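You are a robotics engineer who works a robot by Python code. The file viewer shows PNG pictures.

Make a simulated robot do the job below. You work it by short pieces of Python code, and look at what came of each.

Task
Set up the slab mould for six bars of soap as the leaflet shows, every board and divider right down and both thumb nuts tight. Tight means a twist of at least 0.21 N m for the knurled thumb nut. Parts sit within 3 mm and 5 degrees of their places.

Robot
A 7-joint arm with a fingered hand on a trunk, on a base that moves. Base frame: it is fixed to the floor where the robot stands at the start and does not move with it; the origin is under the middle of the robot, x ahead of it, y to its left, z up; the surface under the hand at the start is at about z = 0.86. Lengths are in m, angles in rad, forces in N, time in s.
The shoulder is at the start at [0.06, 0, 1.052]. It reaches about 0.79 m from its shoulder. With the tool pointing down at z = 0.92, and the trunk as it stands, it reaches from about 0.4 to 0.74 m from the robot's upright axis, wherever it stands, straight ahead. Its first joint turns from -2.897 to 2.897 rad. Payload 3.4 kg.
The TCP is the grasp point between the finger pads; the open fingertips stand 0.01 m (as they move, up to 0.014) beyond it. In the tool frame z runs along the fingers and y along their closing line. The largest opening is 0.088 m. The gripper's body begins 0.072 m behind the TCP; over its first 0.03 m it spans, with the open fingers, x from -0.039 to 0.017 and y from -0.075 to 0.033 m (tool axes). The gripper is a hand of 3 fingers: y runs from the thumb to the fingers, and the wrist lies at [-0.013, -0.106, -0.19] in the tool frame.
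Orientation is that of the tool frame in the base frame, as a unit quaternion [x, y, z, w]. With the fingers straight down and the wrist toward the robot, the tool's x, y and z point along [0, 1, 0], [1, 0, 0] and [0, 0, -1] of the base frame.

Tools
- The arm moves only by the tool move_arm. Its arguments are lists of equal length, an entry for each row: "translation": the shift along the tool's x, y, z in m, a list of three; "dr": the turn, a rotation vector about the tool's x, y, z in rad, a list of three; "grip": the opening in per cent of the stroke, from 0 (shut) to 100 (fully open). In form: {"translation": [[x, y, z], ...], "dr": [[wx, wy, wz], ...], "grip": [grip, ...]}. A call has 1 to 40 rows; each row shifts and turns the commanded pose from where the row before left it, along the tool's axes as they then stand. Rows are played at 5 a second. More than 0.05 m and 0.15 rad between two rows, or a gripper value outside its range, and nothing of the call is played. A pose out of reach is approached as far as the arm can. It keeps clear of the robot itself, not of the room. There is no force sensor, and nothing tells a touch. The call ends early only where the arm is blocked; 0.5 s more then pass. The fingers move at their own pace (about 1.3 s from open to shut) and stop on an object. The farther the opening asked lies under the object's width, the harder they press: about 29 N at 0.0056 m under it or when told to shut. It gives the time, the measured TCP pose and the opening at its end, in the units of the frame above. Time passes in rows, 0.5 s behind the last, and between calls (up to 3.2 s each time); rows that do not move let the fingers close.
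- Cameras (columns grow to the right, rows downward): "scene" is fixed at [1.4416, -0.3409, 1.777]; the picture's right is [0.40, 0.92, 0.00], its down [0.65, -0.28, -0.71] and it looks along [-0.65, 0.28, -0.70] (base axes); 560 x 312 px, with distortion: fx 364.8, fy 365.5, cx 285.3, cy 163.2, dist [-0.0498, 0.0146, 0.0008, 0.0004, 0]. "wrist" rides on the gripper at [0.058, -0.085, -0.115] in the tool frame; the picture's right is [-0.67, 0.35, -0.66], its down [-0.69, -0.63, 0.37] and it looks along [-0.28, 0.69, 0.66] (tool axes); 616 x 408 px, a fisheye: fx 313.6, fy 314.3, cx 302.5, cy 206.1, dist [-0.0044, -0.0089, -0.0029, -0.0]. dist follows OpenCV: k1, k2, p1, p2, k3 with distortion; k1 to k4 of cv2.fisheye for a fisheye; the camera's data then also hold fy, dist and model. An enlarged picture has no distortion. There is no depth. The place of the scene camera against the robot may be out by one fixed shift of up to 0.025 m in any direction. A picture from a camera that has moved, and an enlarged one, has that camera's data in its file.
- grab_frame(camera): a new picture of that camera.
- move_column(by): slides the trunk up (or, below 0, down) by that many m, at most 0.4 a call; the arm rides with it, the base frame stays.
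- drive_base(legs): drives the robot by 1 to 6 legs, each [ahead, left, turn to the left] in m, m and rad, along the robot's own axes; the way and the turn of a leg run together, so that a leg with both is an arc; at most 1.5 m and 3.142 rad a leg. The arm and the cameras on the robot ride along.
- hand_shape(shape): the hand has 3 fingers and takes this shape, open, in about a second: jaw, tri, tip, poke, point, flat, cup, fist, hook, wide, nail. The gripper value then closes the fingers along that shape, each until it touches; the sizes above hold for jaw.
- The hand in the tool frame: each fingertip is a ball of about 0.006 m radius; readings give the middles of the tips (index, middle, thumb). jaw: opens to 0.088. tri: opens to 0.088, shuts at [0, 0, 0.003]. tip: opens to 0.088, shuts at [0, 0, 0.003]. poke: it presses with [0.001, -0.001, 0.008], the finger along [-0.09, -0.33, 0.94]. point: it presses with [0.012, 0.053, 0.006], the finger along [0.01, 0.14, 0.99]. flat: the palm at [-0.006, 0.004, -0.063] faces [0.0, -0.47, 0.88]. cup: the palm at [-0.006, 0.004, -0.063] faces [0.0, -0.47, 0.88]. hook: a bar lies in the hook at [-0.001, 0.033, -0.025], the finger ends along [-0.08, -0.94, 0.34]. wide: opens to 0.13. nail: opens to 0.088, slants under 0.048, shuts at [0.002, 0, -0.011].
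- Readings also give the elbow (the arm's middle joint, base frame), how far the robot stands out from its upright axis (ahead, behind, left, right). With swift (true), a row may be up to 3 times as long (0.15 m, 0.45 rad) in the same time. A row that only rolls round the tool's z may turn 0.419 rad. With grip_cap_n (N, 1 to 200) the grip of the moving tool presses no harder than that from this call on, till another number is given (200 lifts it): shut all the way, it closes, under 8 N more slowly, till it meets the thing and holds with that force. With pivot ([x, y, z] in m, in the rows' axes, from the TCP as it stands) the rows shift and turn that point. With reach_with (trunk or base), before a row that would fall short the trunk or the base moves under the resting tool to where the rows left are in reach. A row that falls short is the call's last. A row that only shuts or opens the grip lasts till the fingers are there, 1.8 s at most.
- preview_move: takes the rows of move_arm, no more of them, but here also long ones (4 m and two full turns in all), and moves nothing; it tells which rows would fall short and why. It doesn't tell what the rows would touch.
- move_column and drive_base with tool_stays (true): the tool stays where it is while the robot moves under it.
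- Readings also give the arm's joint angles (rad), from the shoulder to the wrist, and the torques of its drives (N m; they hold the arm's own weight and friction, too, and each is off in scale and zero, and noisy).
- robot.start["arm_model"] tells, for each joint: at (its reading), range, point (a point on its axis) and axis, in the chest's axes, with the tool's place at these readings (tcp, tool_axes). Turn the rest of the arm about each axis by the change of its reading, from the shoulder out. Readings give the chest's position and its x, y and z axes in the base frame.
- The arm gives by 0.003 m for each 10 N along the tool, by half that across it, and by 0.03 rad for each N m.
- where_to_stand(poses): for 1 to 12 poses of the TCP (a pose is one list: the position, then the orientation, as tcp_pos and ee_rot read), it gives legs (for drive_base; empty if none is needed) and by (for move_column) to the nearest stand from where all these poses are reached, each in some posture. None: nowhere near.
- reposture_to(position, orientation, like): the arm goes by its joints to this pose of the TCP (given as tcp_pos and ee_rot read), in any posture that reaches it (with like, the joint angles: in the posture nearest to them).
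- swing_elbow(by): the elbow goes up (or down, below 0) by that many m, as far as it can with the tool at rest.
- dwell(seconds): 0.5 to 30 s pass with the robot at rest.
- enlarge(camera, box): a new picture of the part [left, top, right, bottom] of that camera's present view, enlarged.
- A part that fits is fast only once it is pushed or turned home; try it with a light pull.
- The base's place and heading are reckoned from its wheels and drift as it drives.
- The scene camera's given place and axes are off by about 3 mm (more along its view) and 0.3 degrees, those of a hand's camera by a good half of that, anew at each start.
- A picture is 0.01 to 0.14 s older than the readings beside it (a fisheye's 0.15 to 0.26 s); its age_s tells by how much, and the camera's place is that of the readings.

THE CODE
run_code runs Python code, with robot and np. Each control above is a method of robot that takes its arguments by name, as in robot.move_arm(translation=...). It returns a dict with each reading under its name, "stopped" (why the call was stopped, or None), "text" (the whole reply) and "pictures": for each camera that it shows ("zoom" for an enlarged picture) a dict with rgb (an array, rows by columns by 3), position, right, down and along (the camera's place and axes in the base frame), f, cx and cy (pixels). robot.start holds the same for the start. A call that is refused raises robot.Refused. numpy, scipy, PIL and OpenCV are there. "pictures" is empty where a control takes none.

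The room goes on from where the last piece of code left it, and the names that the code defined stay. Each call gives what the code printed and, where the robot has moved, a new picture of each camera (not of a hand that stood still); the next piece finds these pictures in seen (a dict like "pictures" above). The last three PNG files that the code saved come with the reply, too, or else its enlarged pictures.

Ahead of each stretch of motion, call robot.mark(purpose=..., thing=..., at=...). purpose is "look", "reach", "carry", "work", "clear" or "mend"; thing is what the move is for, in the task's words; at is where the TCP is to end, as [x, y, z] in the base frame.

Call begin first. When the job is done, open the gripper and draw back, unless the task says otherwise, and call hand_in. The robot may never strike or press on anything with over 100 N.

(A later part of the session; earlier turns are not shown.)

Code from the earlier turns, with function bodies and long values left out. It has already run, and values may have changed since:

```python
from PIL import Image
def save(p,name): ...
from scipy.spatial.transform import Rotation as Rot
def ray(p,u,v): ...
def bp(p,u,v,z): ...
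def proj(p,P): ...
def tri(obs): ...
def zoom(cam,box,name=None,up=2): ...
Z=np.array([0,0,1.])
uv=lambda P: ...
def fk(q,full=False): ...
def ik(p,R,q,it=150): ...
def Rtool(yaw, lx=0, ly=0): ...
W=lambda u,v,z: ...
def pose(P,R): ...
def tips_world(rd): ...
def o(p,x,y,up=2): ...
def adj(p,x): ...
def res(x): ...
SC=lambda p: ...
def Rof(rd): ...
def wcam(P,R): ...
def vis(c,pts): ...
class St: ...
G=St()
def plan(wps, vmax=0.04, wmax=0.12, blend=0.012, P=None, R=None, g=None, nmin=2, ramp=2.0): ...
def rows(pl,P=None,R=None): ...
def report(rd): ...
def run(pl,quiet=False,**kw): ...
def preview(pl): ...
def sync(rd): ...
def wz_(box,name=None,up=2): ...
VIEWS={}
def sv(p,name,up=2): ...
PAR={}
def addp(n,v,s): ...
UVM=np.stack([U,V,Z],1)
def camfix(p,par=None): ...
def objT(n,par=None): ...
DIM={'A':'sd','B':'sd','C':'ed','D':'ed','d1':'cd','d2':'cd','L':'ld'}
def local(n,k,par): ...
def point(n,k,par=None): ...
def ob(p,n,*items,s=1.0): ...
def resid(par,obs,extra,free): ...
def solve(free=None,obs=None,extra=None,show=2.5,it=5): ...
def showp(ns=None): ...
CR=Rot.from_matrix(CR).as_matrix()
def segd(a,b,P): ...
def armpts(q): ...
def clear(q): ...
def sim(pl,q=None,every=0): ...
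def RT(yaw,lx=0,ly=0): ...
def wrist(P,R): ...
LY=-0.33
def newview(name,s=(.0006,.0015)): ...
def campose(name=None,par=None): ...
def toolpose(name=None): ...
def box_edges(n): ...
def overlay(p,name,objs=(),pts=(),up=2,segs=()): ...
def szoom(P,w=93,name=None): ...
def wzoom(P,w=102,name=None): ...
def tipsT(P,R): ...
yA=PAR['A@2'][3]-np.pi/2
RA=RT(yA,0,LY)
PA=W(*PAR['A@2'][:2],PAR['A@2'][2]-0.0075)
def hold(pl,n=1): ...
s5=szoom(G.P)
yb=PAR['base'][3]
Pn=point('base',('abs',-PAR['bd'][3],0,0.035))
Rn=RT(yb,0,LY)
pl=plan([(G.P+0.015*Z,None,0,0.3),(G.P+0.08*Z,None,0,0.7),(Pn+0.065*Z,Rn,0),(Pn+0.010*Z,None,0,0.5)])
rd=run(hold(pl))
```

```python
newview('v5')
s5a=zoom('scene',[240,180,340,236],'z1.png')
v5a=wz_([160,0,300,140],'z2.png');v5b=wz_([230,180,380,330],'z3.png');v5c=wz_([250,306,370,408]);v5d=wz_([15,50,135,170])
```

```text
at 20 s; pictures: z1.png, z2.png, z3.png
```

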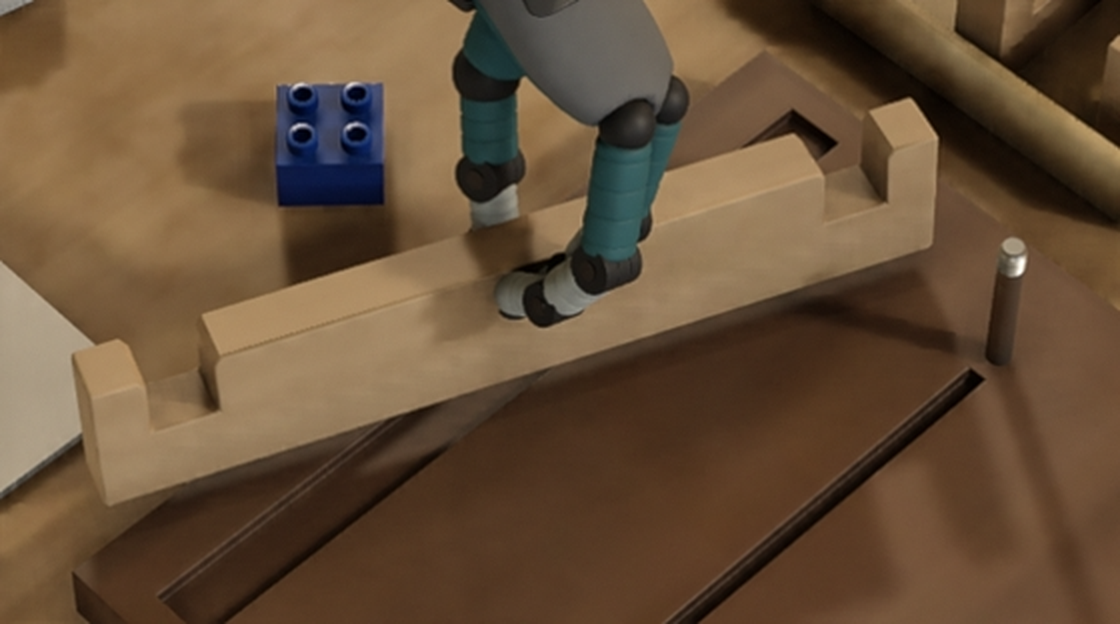

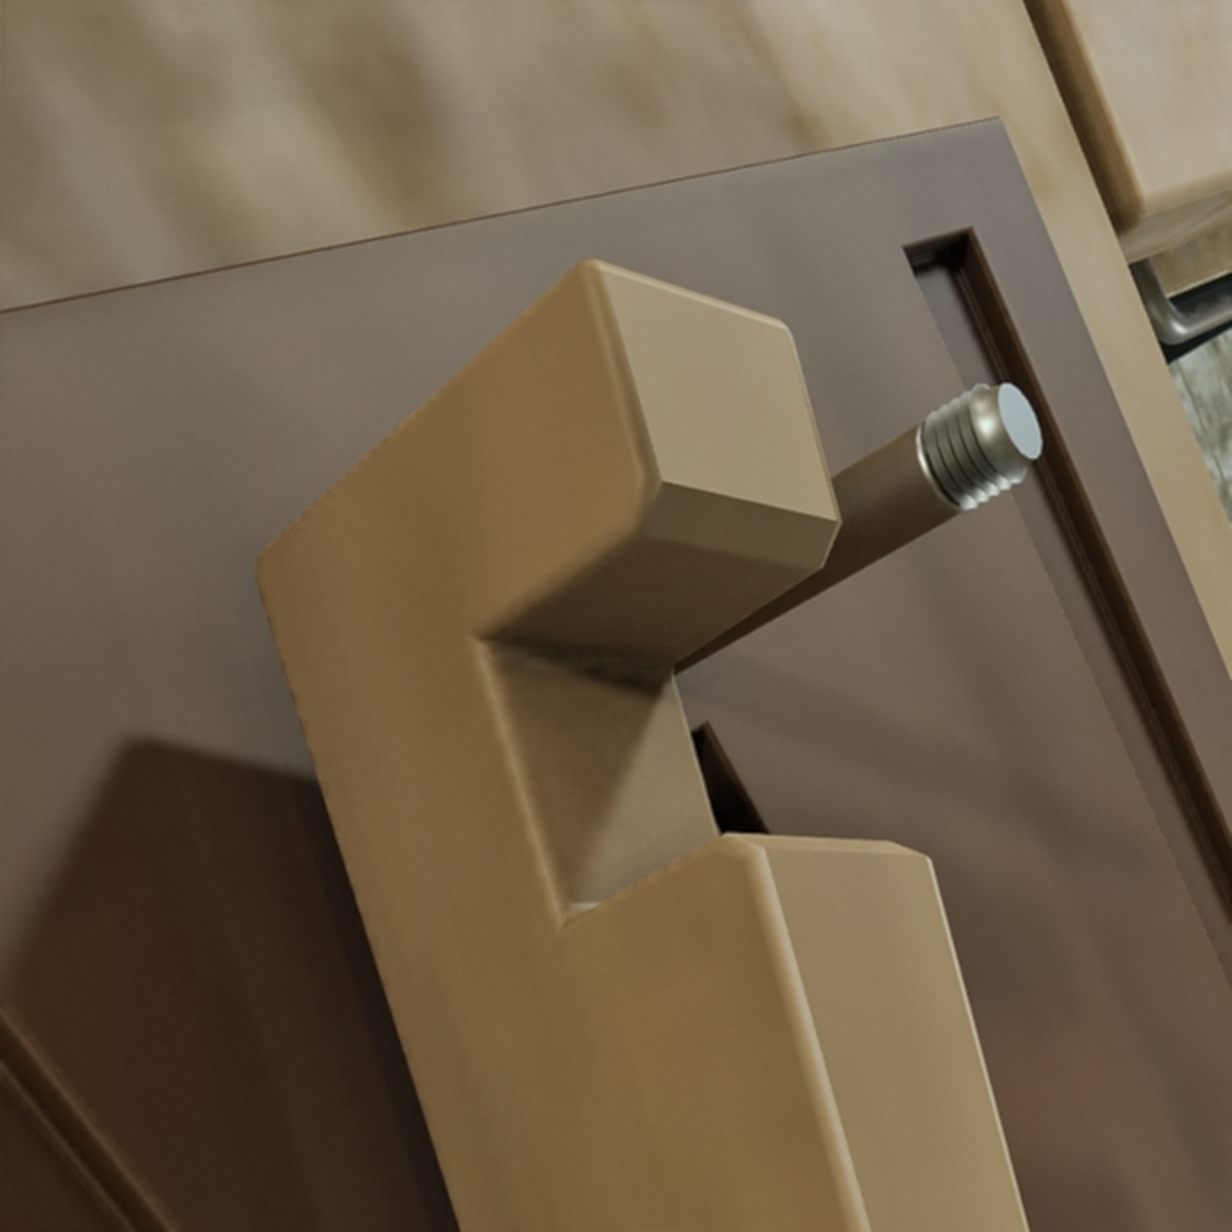

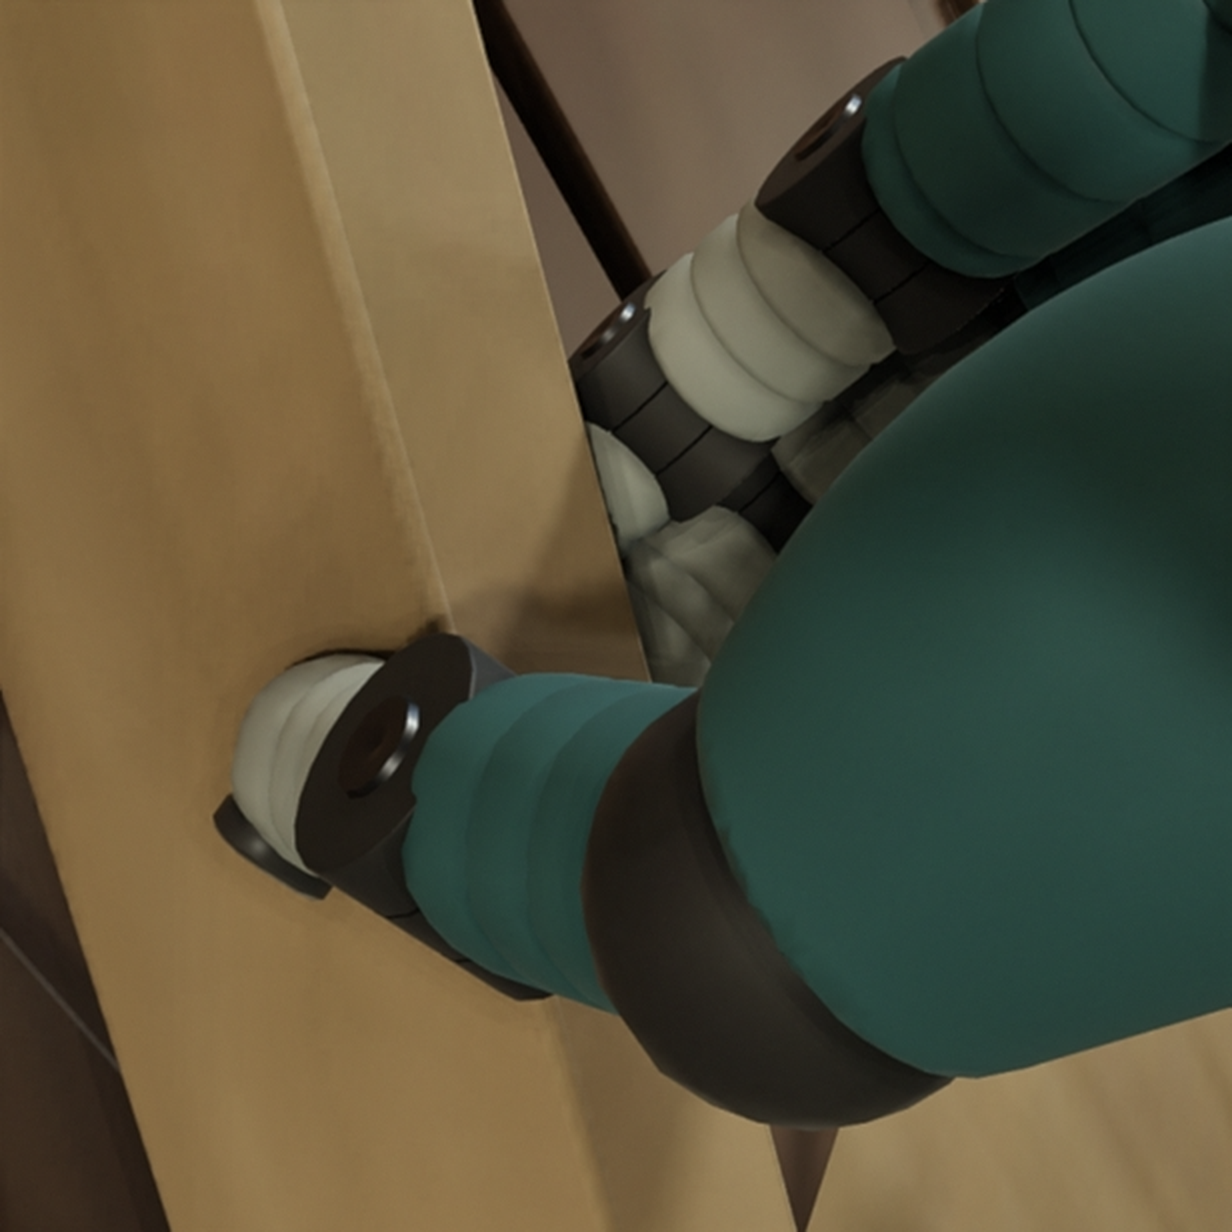

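```python
v5e=wz_([270,306,372,408]);sv(v5e,'z1.png');sv(v5d,'z2.png')
```

```text
at 20 s; pictures: z1.png, z2.png
```

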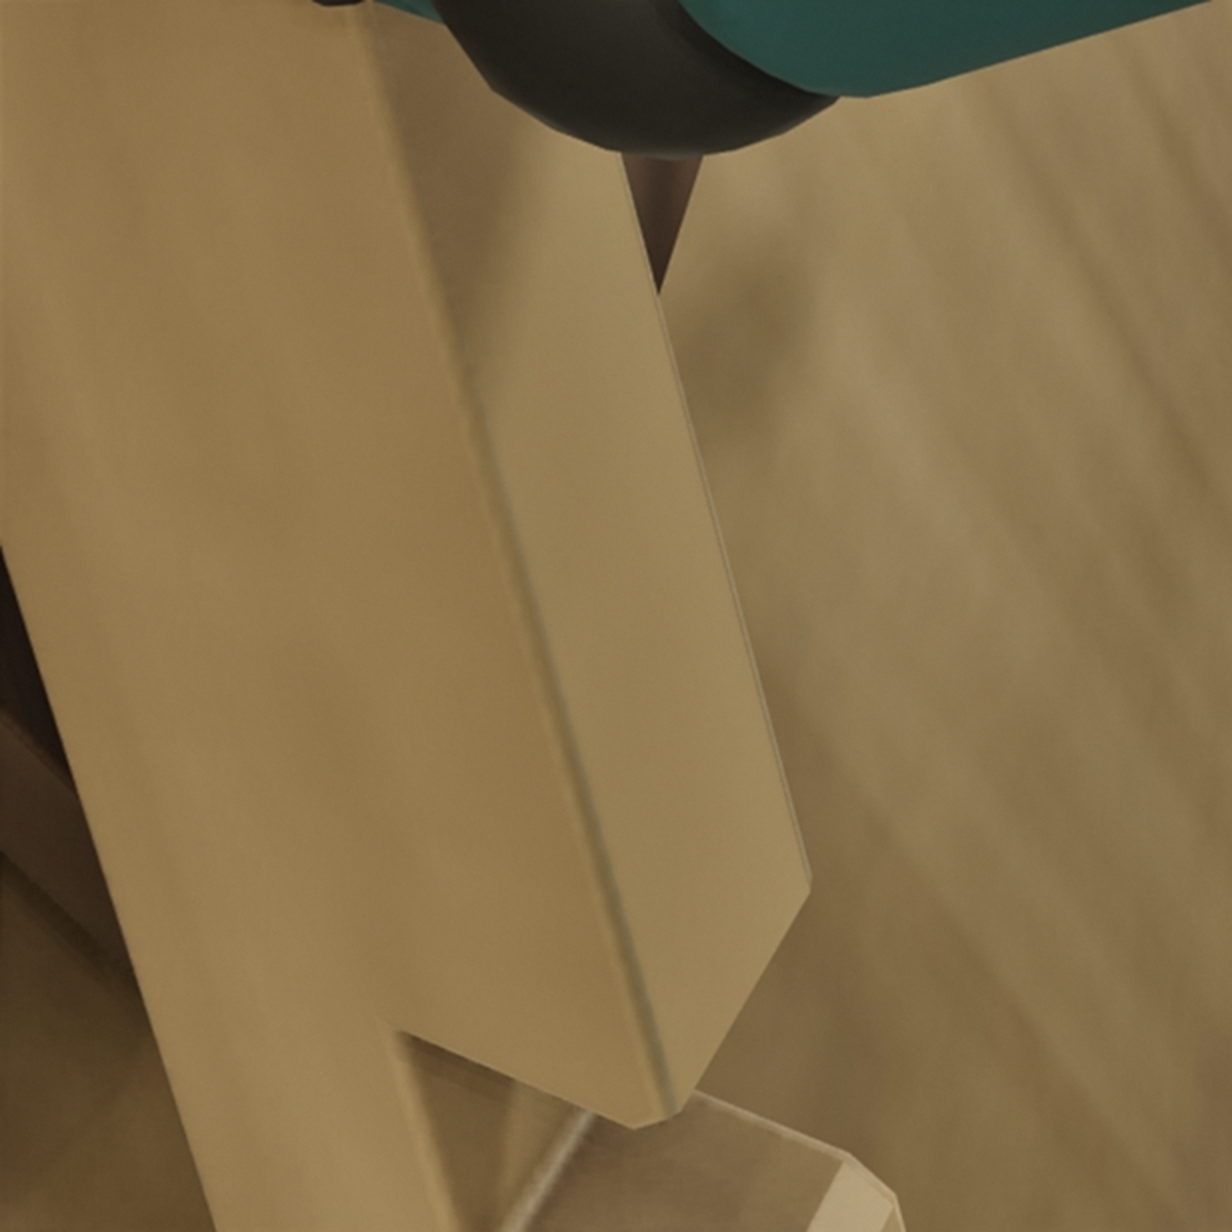

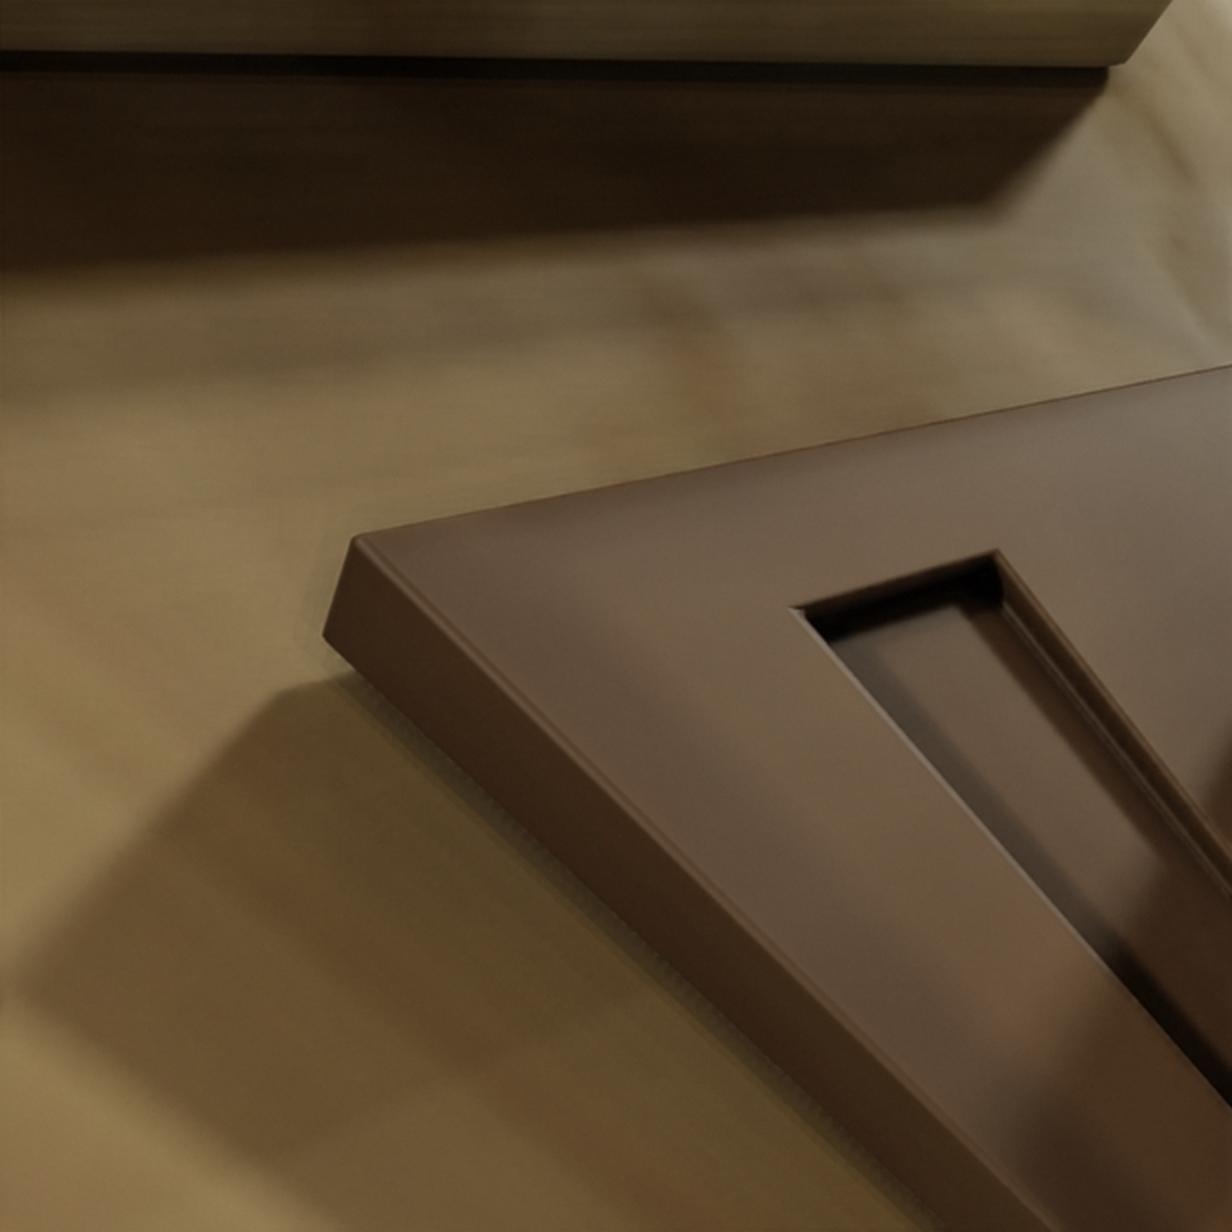

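```python
_local=local
addp('sn',[0.087,0.109,0.021,0.089,0.107],0.01)
def local(n,k,par):
    if k[0] in ('n','no','nb','nbo'):
        d=par[DIM[n.split('@')[0]]];s=par['sn']
        x={'n':s[0],'no':s[1],'nb':s[3],'nbo':s[4]}[k[0]]
        return np.array([k[1]*x,k[2]*d[1],0 if k[0] in ('n','no') else -s[2]])
    return _local(n,k,par)
addp('A@5',[0.73,-0.355,0.936,1.2,0,0],[.05,.05,.03,.5,.3,.3])
ob(s5a,'A@5',((1,1,0),912,97),((1,-1,0),938,139),((1,-1,-1),933,246),((-1,1,0),72,353),((-1,-1,0),88,395),((-1,-1,-1),108,505),(('n',-1,1),203,315),(('n',-1,-1),222,357),(('n',1,-1),821,174),(('n',1,1),795,133),(('nb',-1,-1),219,410),(('nbo',-1,-1),151,431),(('nb',1,-1),826,221),(('nbo',1,-1),888,203))
ob(v5a,'A@5',((1,1,0),590,257),((1,-1,0),789,323),((1,1,-1),254,566),(('n',1,1),760,848),(('n',1,-1),932,857),(('no',1,1),655,482),(('no',1,-1),839,521),(('nbo',1,1),475,637),(('nb',1,1),563,922),s=2.5)
ob(v5e,'A@5',(('n',-1,1),670,1120),(('n',-1,-1),812,888),s=3)
ob(v5a,'base',(('c',1,1,0),1000,117),(('g',1,-1,1),902,247),(('g',1,1,1),974,226),(('s',1),1020,421),(('m',1,1),708,721),s=1.5)
ob(v5d,'base',(('c',-1,1,0),354,536),(('c',-1,1,-1),322,637),(('g',-1,1,1),788,607),(('g',-1,-1,1),999,547),s=2)
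ob(s5a,'base',(('s',1),1013,248),(('c',-1,-1,0),74,572),(('m',1,1),986,379),(('g',-1,1,1),793,108))
solve();showp(['scene','odo','mount','v2','v4','v5','base','bd','A@5','sd','sn'])
Pt,Rt=toolpose();print(uv(Pt),uv(Pt-G.P),uv(Rot.from_matrix(Rt@G.R.T).as_rotvec()))
```

```text
rms 0.5864697181534864 rest chi2 13.036998784639433
scene [ 0.0089 -0.0127  0.0189 -0.0005 -0.001   0.0038] +- [0.0028 0.0026 0.0022 0.0011 0.0011 0.0019]
odo [ 0.0029 -0.0035  0.0124] +- [0.0012 0.0011 0.0017]
mount [-0.0013  0.0016 -0.0015  0.0015  0.0016  0.0013] +- [0.0006 0.0005 0.0009 0.001  0.001  0.0018]
v2 [-0.0004 -0.0001 -0.0003 -0.0002  0.0004  0.0003] +- [0.0004 0.0005 0.0005 0.001  0.001  0.001 ]
v4 [ 0.0001 -0.0003  0.0004 -0.0001 -0.0004 -0.0003] +- [0.0005 0.0005 0.0004 0.0012 0.0011 0.0011]
v5 [ 0.0002  0.0004  0.0001  0.     -0.0004 -0.0001] +- [0.0005 0.0005 0.0004 0.0013 0.0013 0.0011]
base [ 0.8236 -0.3562  0.8838  0.0134] +- [0.0007 0.0007 0.0011 0.0019]
bd [0.1248 0.1348 0.0185 0.0937 0.0097 0.1237 0.0033 0.0892 0.098  0.048 ] +- [0.0003 0.0003 0.0003 0.0002 0.0001 0.0003 0.0001 0.0002 0.0002 0.0002]
A@5 [ 0.7308 -0.3586  0.9368  1.183  -0.0936 -0.0022] +- [0.0007 0.0007 0.0011 0.0024 0.0076 0.0018]
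sd [0.1227 0.0085 0.0428] +- [0.0003 0.0001 0.0003]
sn [0.0868 0.1096 0.0202 0.0888 0.1081] +- [0.0003 0.0003 0.0003 0.0003 0.0003]
[ 0.731  -0.3583  0.929 ] [ 0.001  -0.0022  0.0006] [-0.0007  0.0079  0.0025]
at 20 s; pictures: none, as the robot has not moved
```

```python
def slot(a,b,ztop,yaw):
    t,R=objT('base');return t+R@np.array([a,b,ztop]),R@Rot.from_rotvec([0,0,yaw]).as_matrix()
def handfor(n,T,P=None,R=None):
    P=G.P if P is None else P;R=G.R if R is None else R
    t,Ro=objT(n);D=T[1]@Ro.T;return T[0]+D@(P-t),D@R
Hs=PAR['sd'][2]
P_,R_=handfor('A@5',slot(-PAR['bd'][3],0,Hs+0.004,np.pi/2));print(uv(P_),wrist(P_,R_))
pl=plan([(P_,R_,0,0.6)]);sim(pl)
print(robot.preview_move(**rows(pl))['text'])
```

```text
[ 0.7275 -0.3555  0.9224] [ 0.6283 -0.3526  1.1164]
rows 8 q [ 0.74  0.59  0.59  1.87 -0.76  0.21 -0.13] err 0.0001 clear 0.075 cam 0.139 ext 0.397
every row is in reach
fingertips at the last pose, as now bent (base frame): [[0.816, -0.065, 0.918], [0.821, -0.073, 0.922], [0.796, -0.079, 0.921]]
at 20 s; pictures: scene, wrist
```

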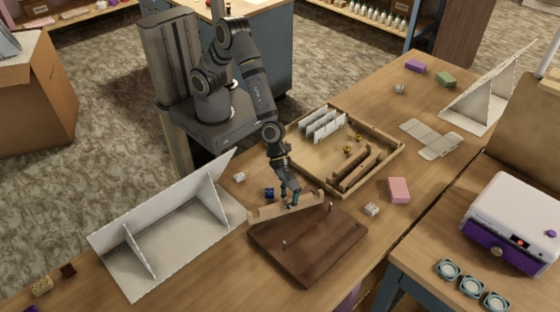

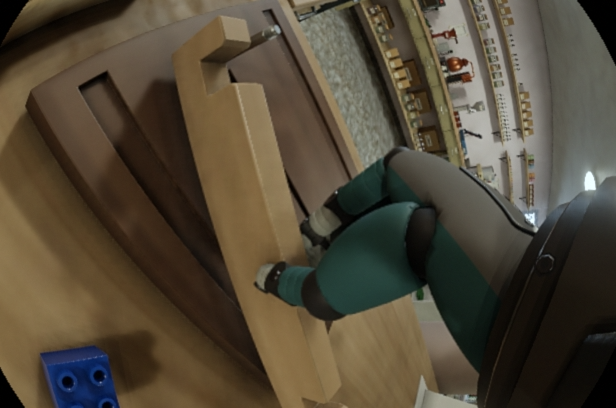

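```python
q=np.array(G.rd['joint angles']);a=armpts(q);p_,R__,ax,pt=fk(q,True);ax6=CR@ax[5]
sw=zoom('scene',[215,80,355,200])
segs=[(a[2],a[3]),(a[3],a[4]),(a[3]-0.045*ax6,a[3]+0.045*ax6)]
t_=np.linspace(0,2*np.pi,40);c=camfix(sw);ring=a[3]+0.05*(np.cos(t_)[:,None]*c['right']+np.sin(t_)[:,None]*c['down'])
segs+=list(zip(ring[:-1],ring[1:]));overlay(sw,'z1.png',[],[point('leaf',None)],segs=segs);print(uv(ax6))
```

```text
[-0.4285  0.7035 -0.567 ]
at 20 s; pictures: z1.png
```

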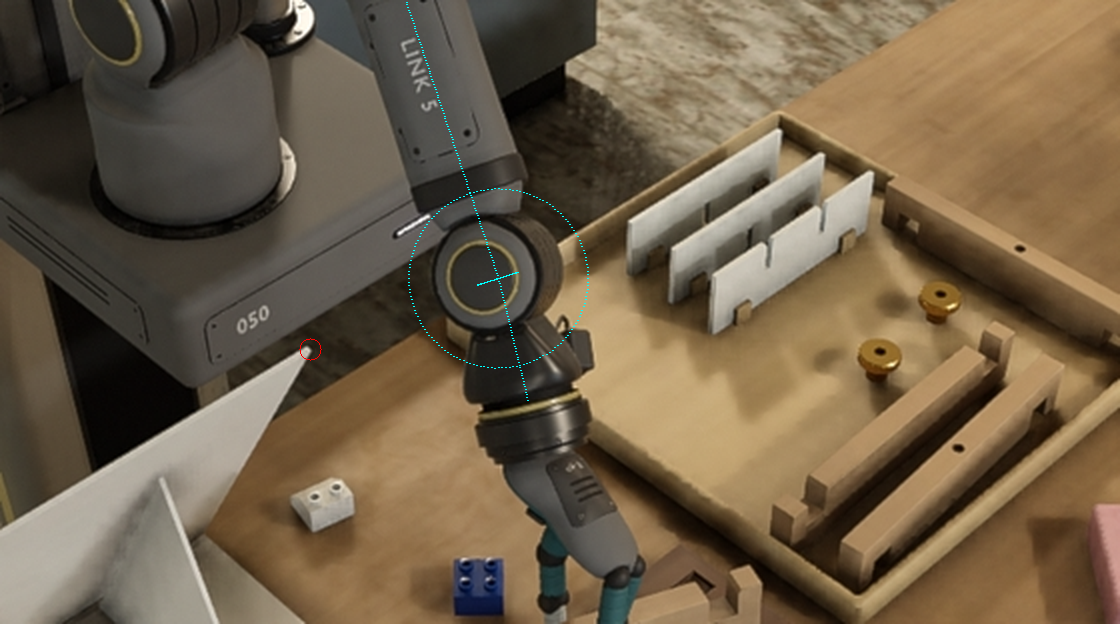

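```python
rd=run(hold(pl));print(clear(np.array(rd['joint angles'])),rd['fingertips'])
newview('v6')
def predict(old,new,oldview):
    Vw=VIEWS[oldview];t,Ro=objT(old);D=G.R@Vw['R'].T;t=G.P+D@(t-Vw['P']);Ro=D@Ro
    M=UVM.T@Ro;yaw=np.arctan2(M[1,0],M[0,0]);rv=Rot.from_matrix(Rot.from_rotvec([0,0,-yaw]).as_matrix()@M).as_rotvec()
    addp(new,np.r_[UVM.T@t,yaw+rv[2],rv[:2]],[.02,.02,.02,.3,.2,.2])
predict('A@5','A@6','v5')
s6a=szoom(point('A@6',(0,0,-0.7)),93);v6a=wz_([40,0,300,200]);v6b=wz_([200,260,380,408])
overlay(s6a,'z1.png',['A@6']);overlay(v6a,'z2.png',['A@6','base']);overlay(v6b,'z3.png',['A@6','base'])
```

```text
t 22.7 stopped None uvz [ 0.7262 -0.3566  0.9231] err mm(uvz) [-1.3016 -1.0432  0.7226] rot err [ 0.0005  0.0021 -0.005 ] gap 0.0094
  q [0.737, 0.586, 0.578, 1.869, -0.714, 0.202, -0.164] tau [-0.65, -9.35, 1.92, -4.33, -0.16, -0.5, 0.09] elbow [ 0.3774 -0.3656  1.3073] chest z 1.1062
(np.float64(0.07361886279670035), np.float64(0.136935435494033)) [[0.0023, 0.0123, 0.0039], [-0.008, 0.0111, 0.0034], [0.0022, -0.0123, 0.0027]]
at 23 s; pictures: scene, wrist, z1.png, z2.png, z3.png
```

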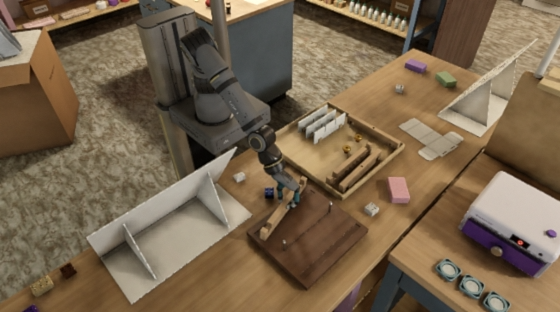

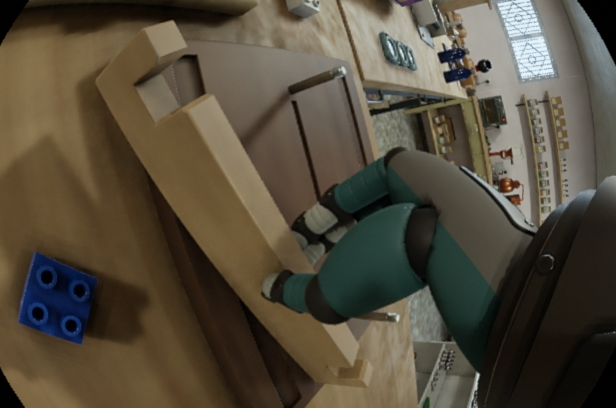

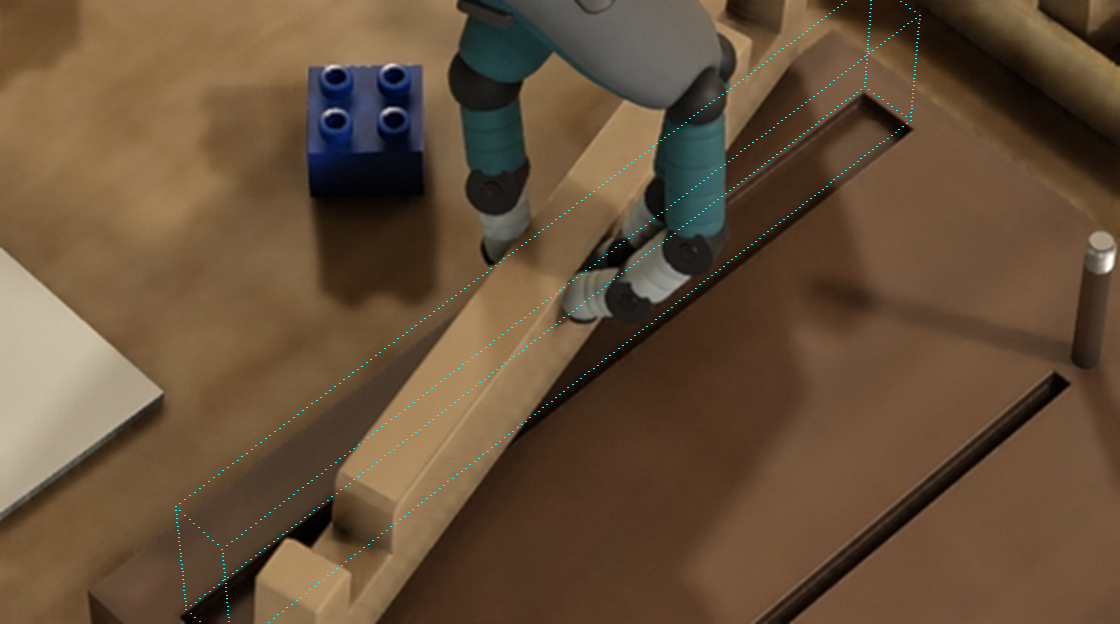

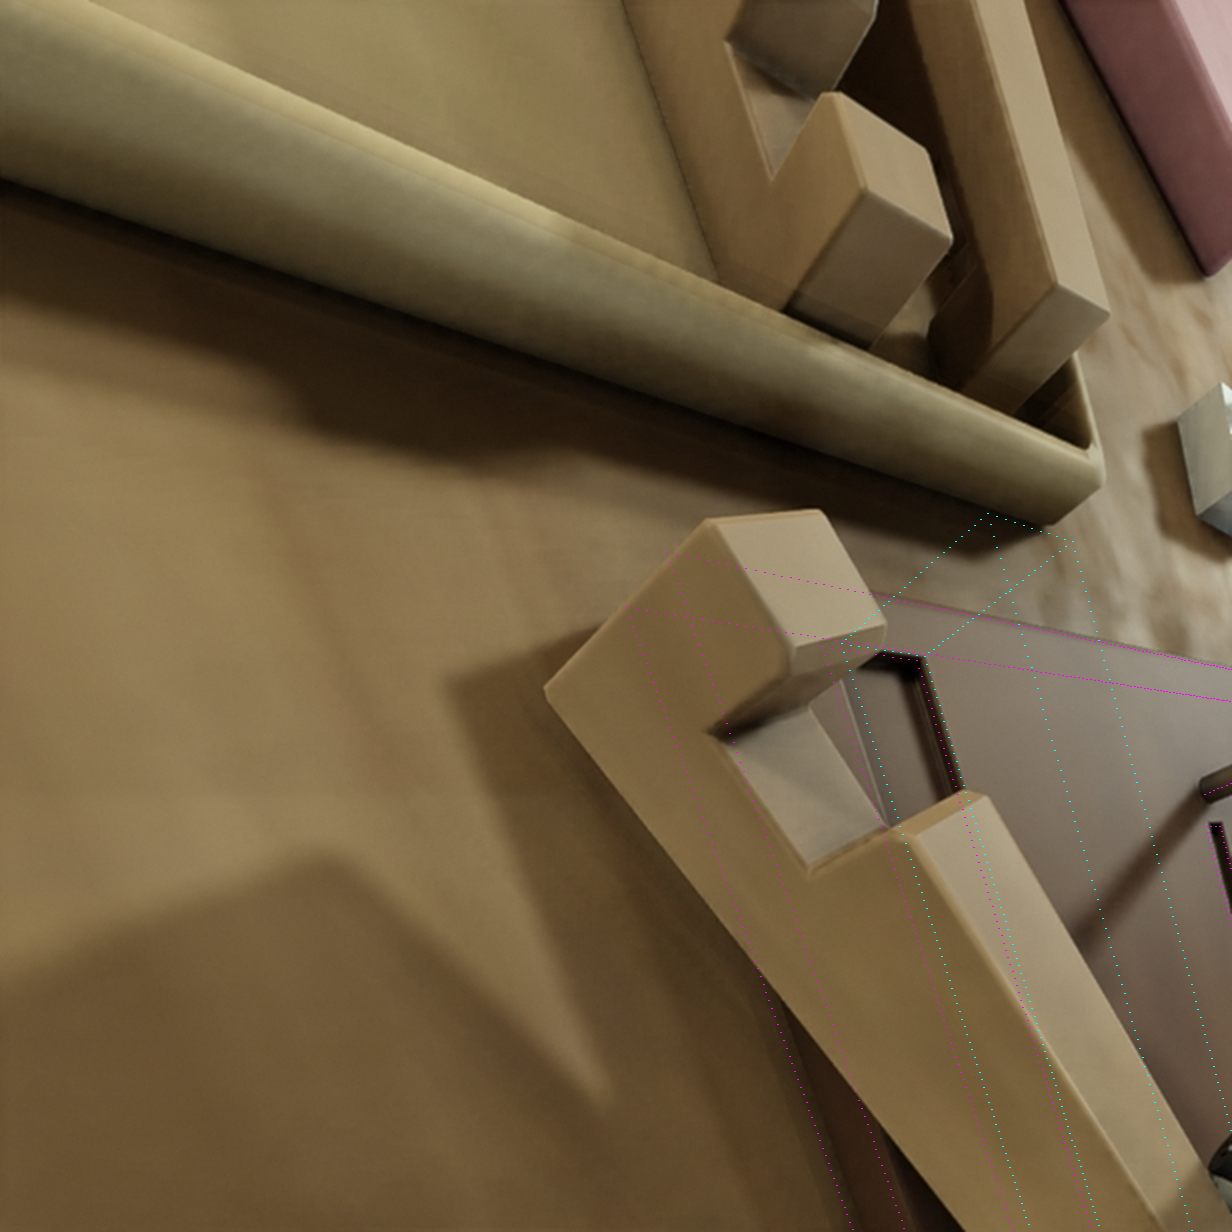

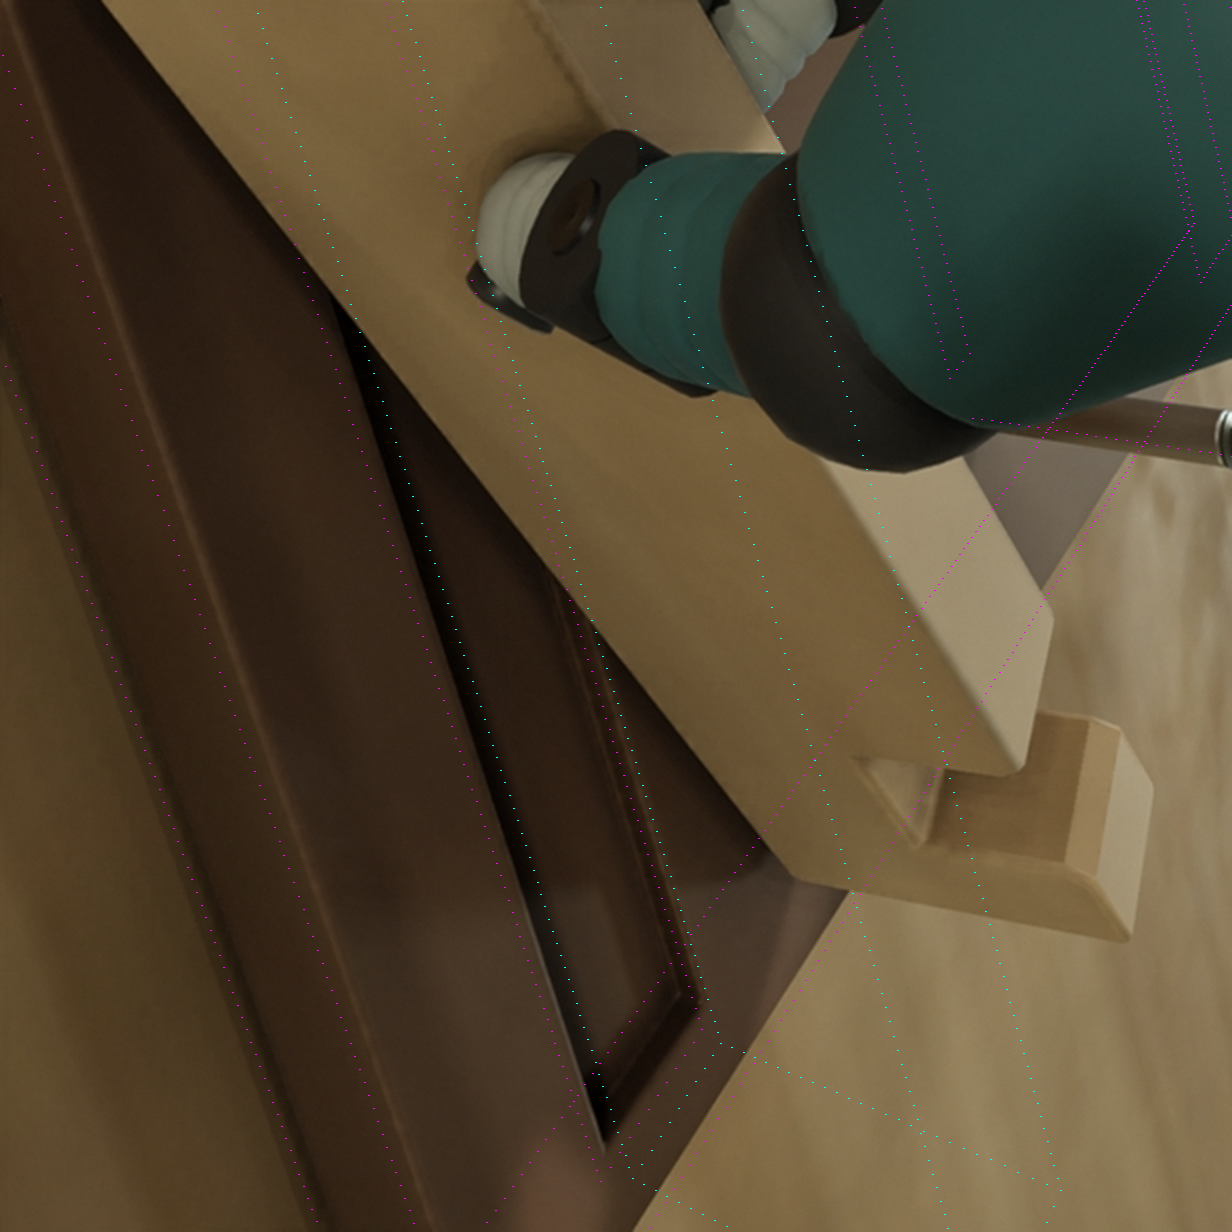

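```python
ims=[]
for i in range(4):
    rd=robot.dwell(seconds=0.5);G.rd=rd
    p=zoom('scene',[235,172,335,244]);ims.append(p['rgb']);print(rd['time'],rd['finger_gap'],rd['fingertips'])
Image.fromarray(np.vstack([np.hstack(ims[:2]),np.hstack(ims[2:])])).save('z1.png')
```

```text
23.2 0.0095 [[0.0023, 0.0123, 0.0039], [-0.0096, 0.0109, 0.0026], [0.0022, -0.0123, 0.0027]]
23.7 0.0095 [[0.0023, 0.0123, 0.0039], [-0.0088, 0.0124, 0.0029], [0.0009, -0.0115, 0.0038]]
24.2 0.0095 [[0.0036, 0.0123, 0.0039], [-0.0088, 0.0124, 0.0029], [0.0009, -0.0115, 0.0038]]
24.7 0.0091 [[0.0036, 0.0123, 0.0039], [-0.0088, 0.0124, 0.0029], [0.0009, -0.0115, 0.0038]]
at 25 s; pictures: scene, wrist, z1.png
```

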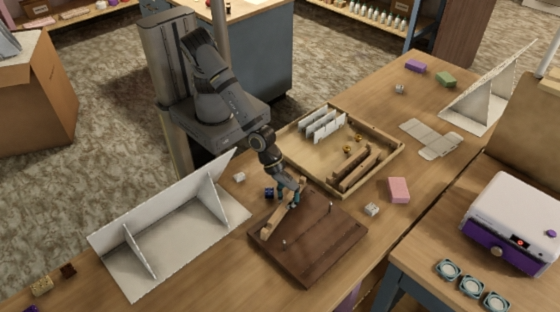

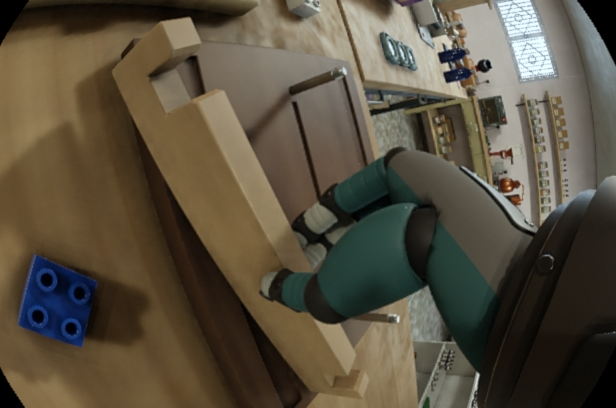

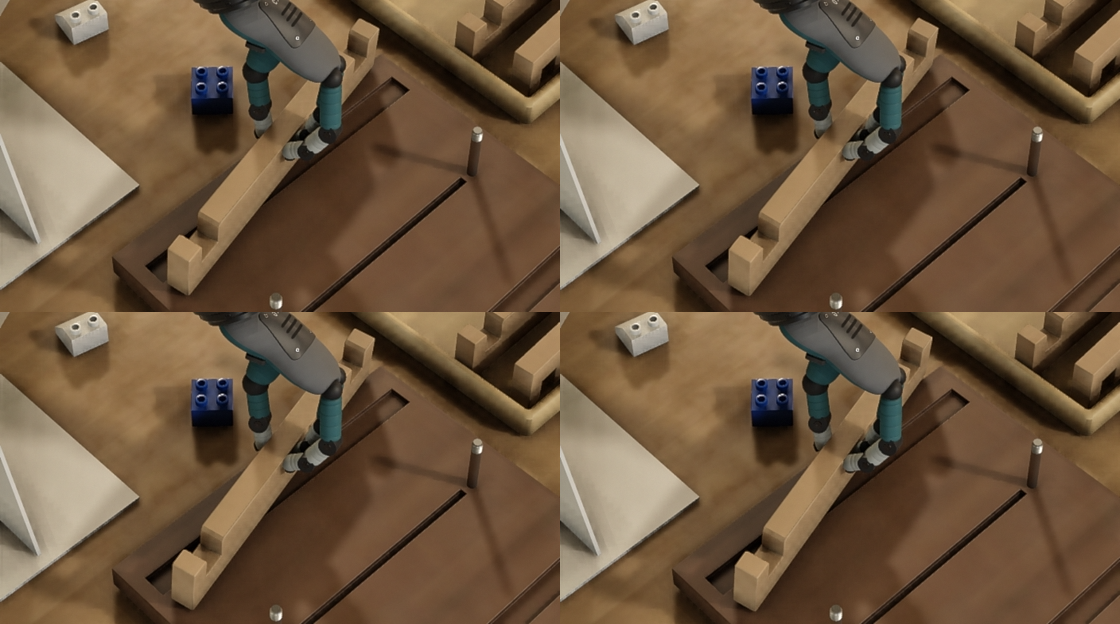

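```python
rd=run([[G.P,G.R,15.5]]*3);print(rd['fingertips'])
ims=[zoom('scene',[235,172,335,244])['rgb']]
for i in range(3):
    rd=robot.dwell(seconds=0.5);G.rd=rd
    p=zoom('scene',[235,172,335,244]);ims.append(p['rgb']);print(rd['time'],rd['finger_gap'],rd['fingertips'])
Image.fromarray(np.vstack([np.hstack(ims[:2]),np.hstack(ims[2:])])).save('z1.png')
```

```text
t 25.9 stopped None uvz [ 0.726  -0.3563  0.9236] err mm(uvz) [-1.4171 -0.785   1.2226] rot err [ 0.0005  0.0021 -0.005 ] gap 0.0158
  q [0.737, 0.586, 0.578, 1.869, -0.714, 0.204, -0.164] tau [-0.24, -9.0, 1.9, -4.3, -0.09, -0.46, 0.04] elbow [ 0.3774 -0.3656  1.3073] chest z 1.1062
[[0.0029, 0.0149, 0.0031], [-0.0093, 0.0149, 0.0033], [0.002, -0.0147, 0.0018]]
26.4 0.0158 [[0.0043, 0.0138, 0.0037], [-0.0093, 0.0149, 0.0033], [0.002, -0.0147, 0.0018]]
26.9 0.0138 [[0.005, 0.012, 0.0036], [-0.009, 0.012, 0.0034], [0.001, -0.0137, 0.002]]
27.4 0.0136 [[0.0047, 0.0129, 0.0037], [-0.009, 0.012, 0.0034], [0.0015, -0.0153, 0.003]]
at 27 s; pictures: scene, wrist, z1.png
```

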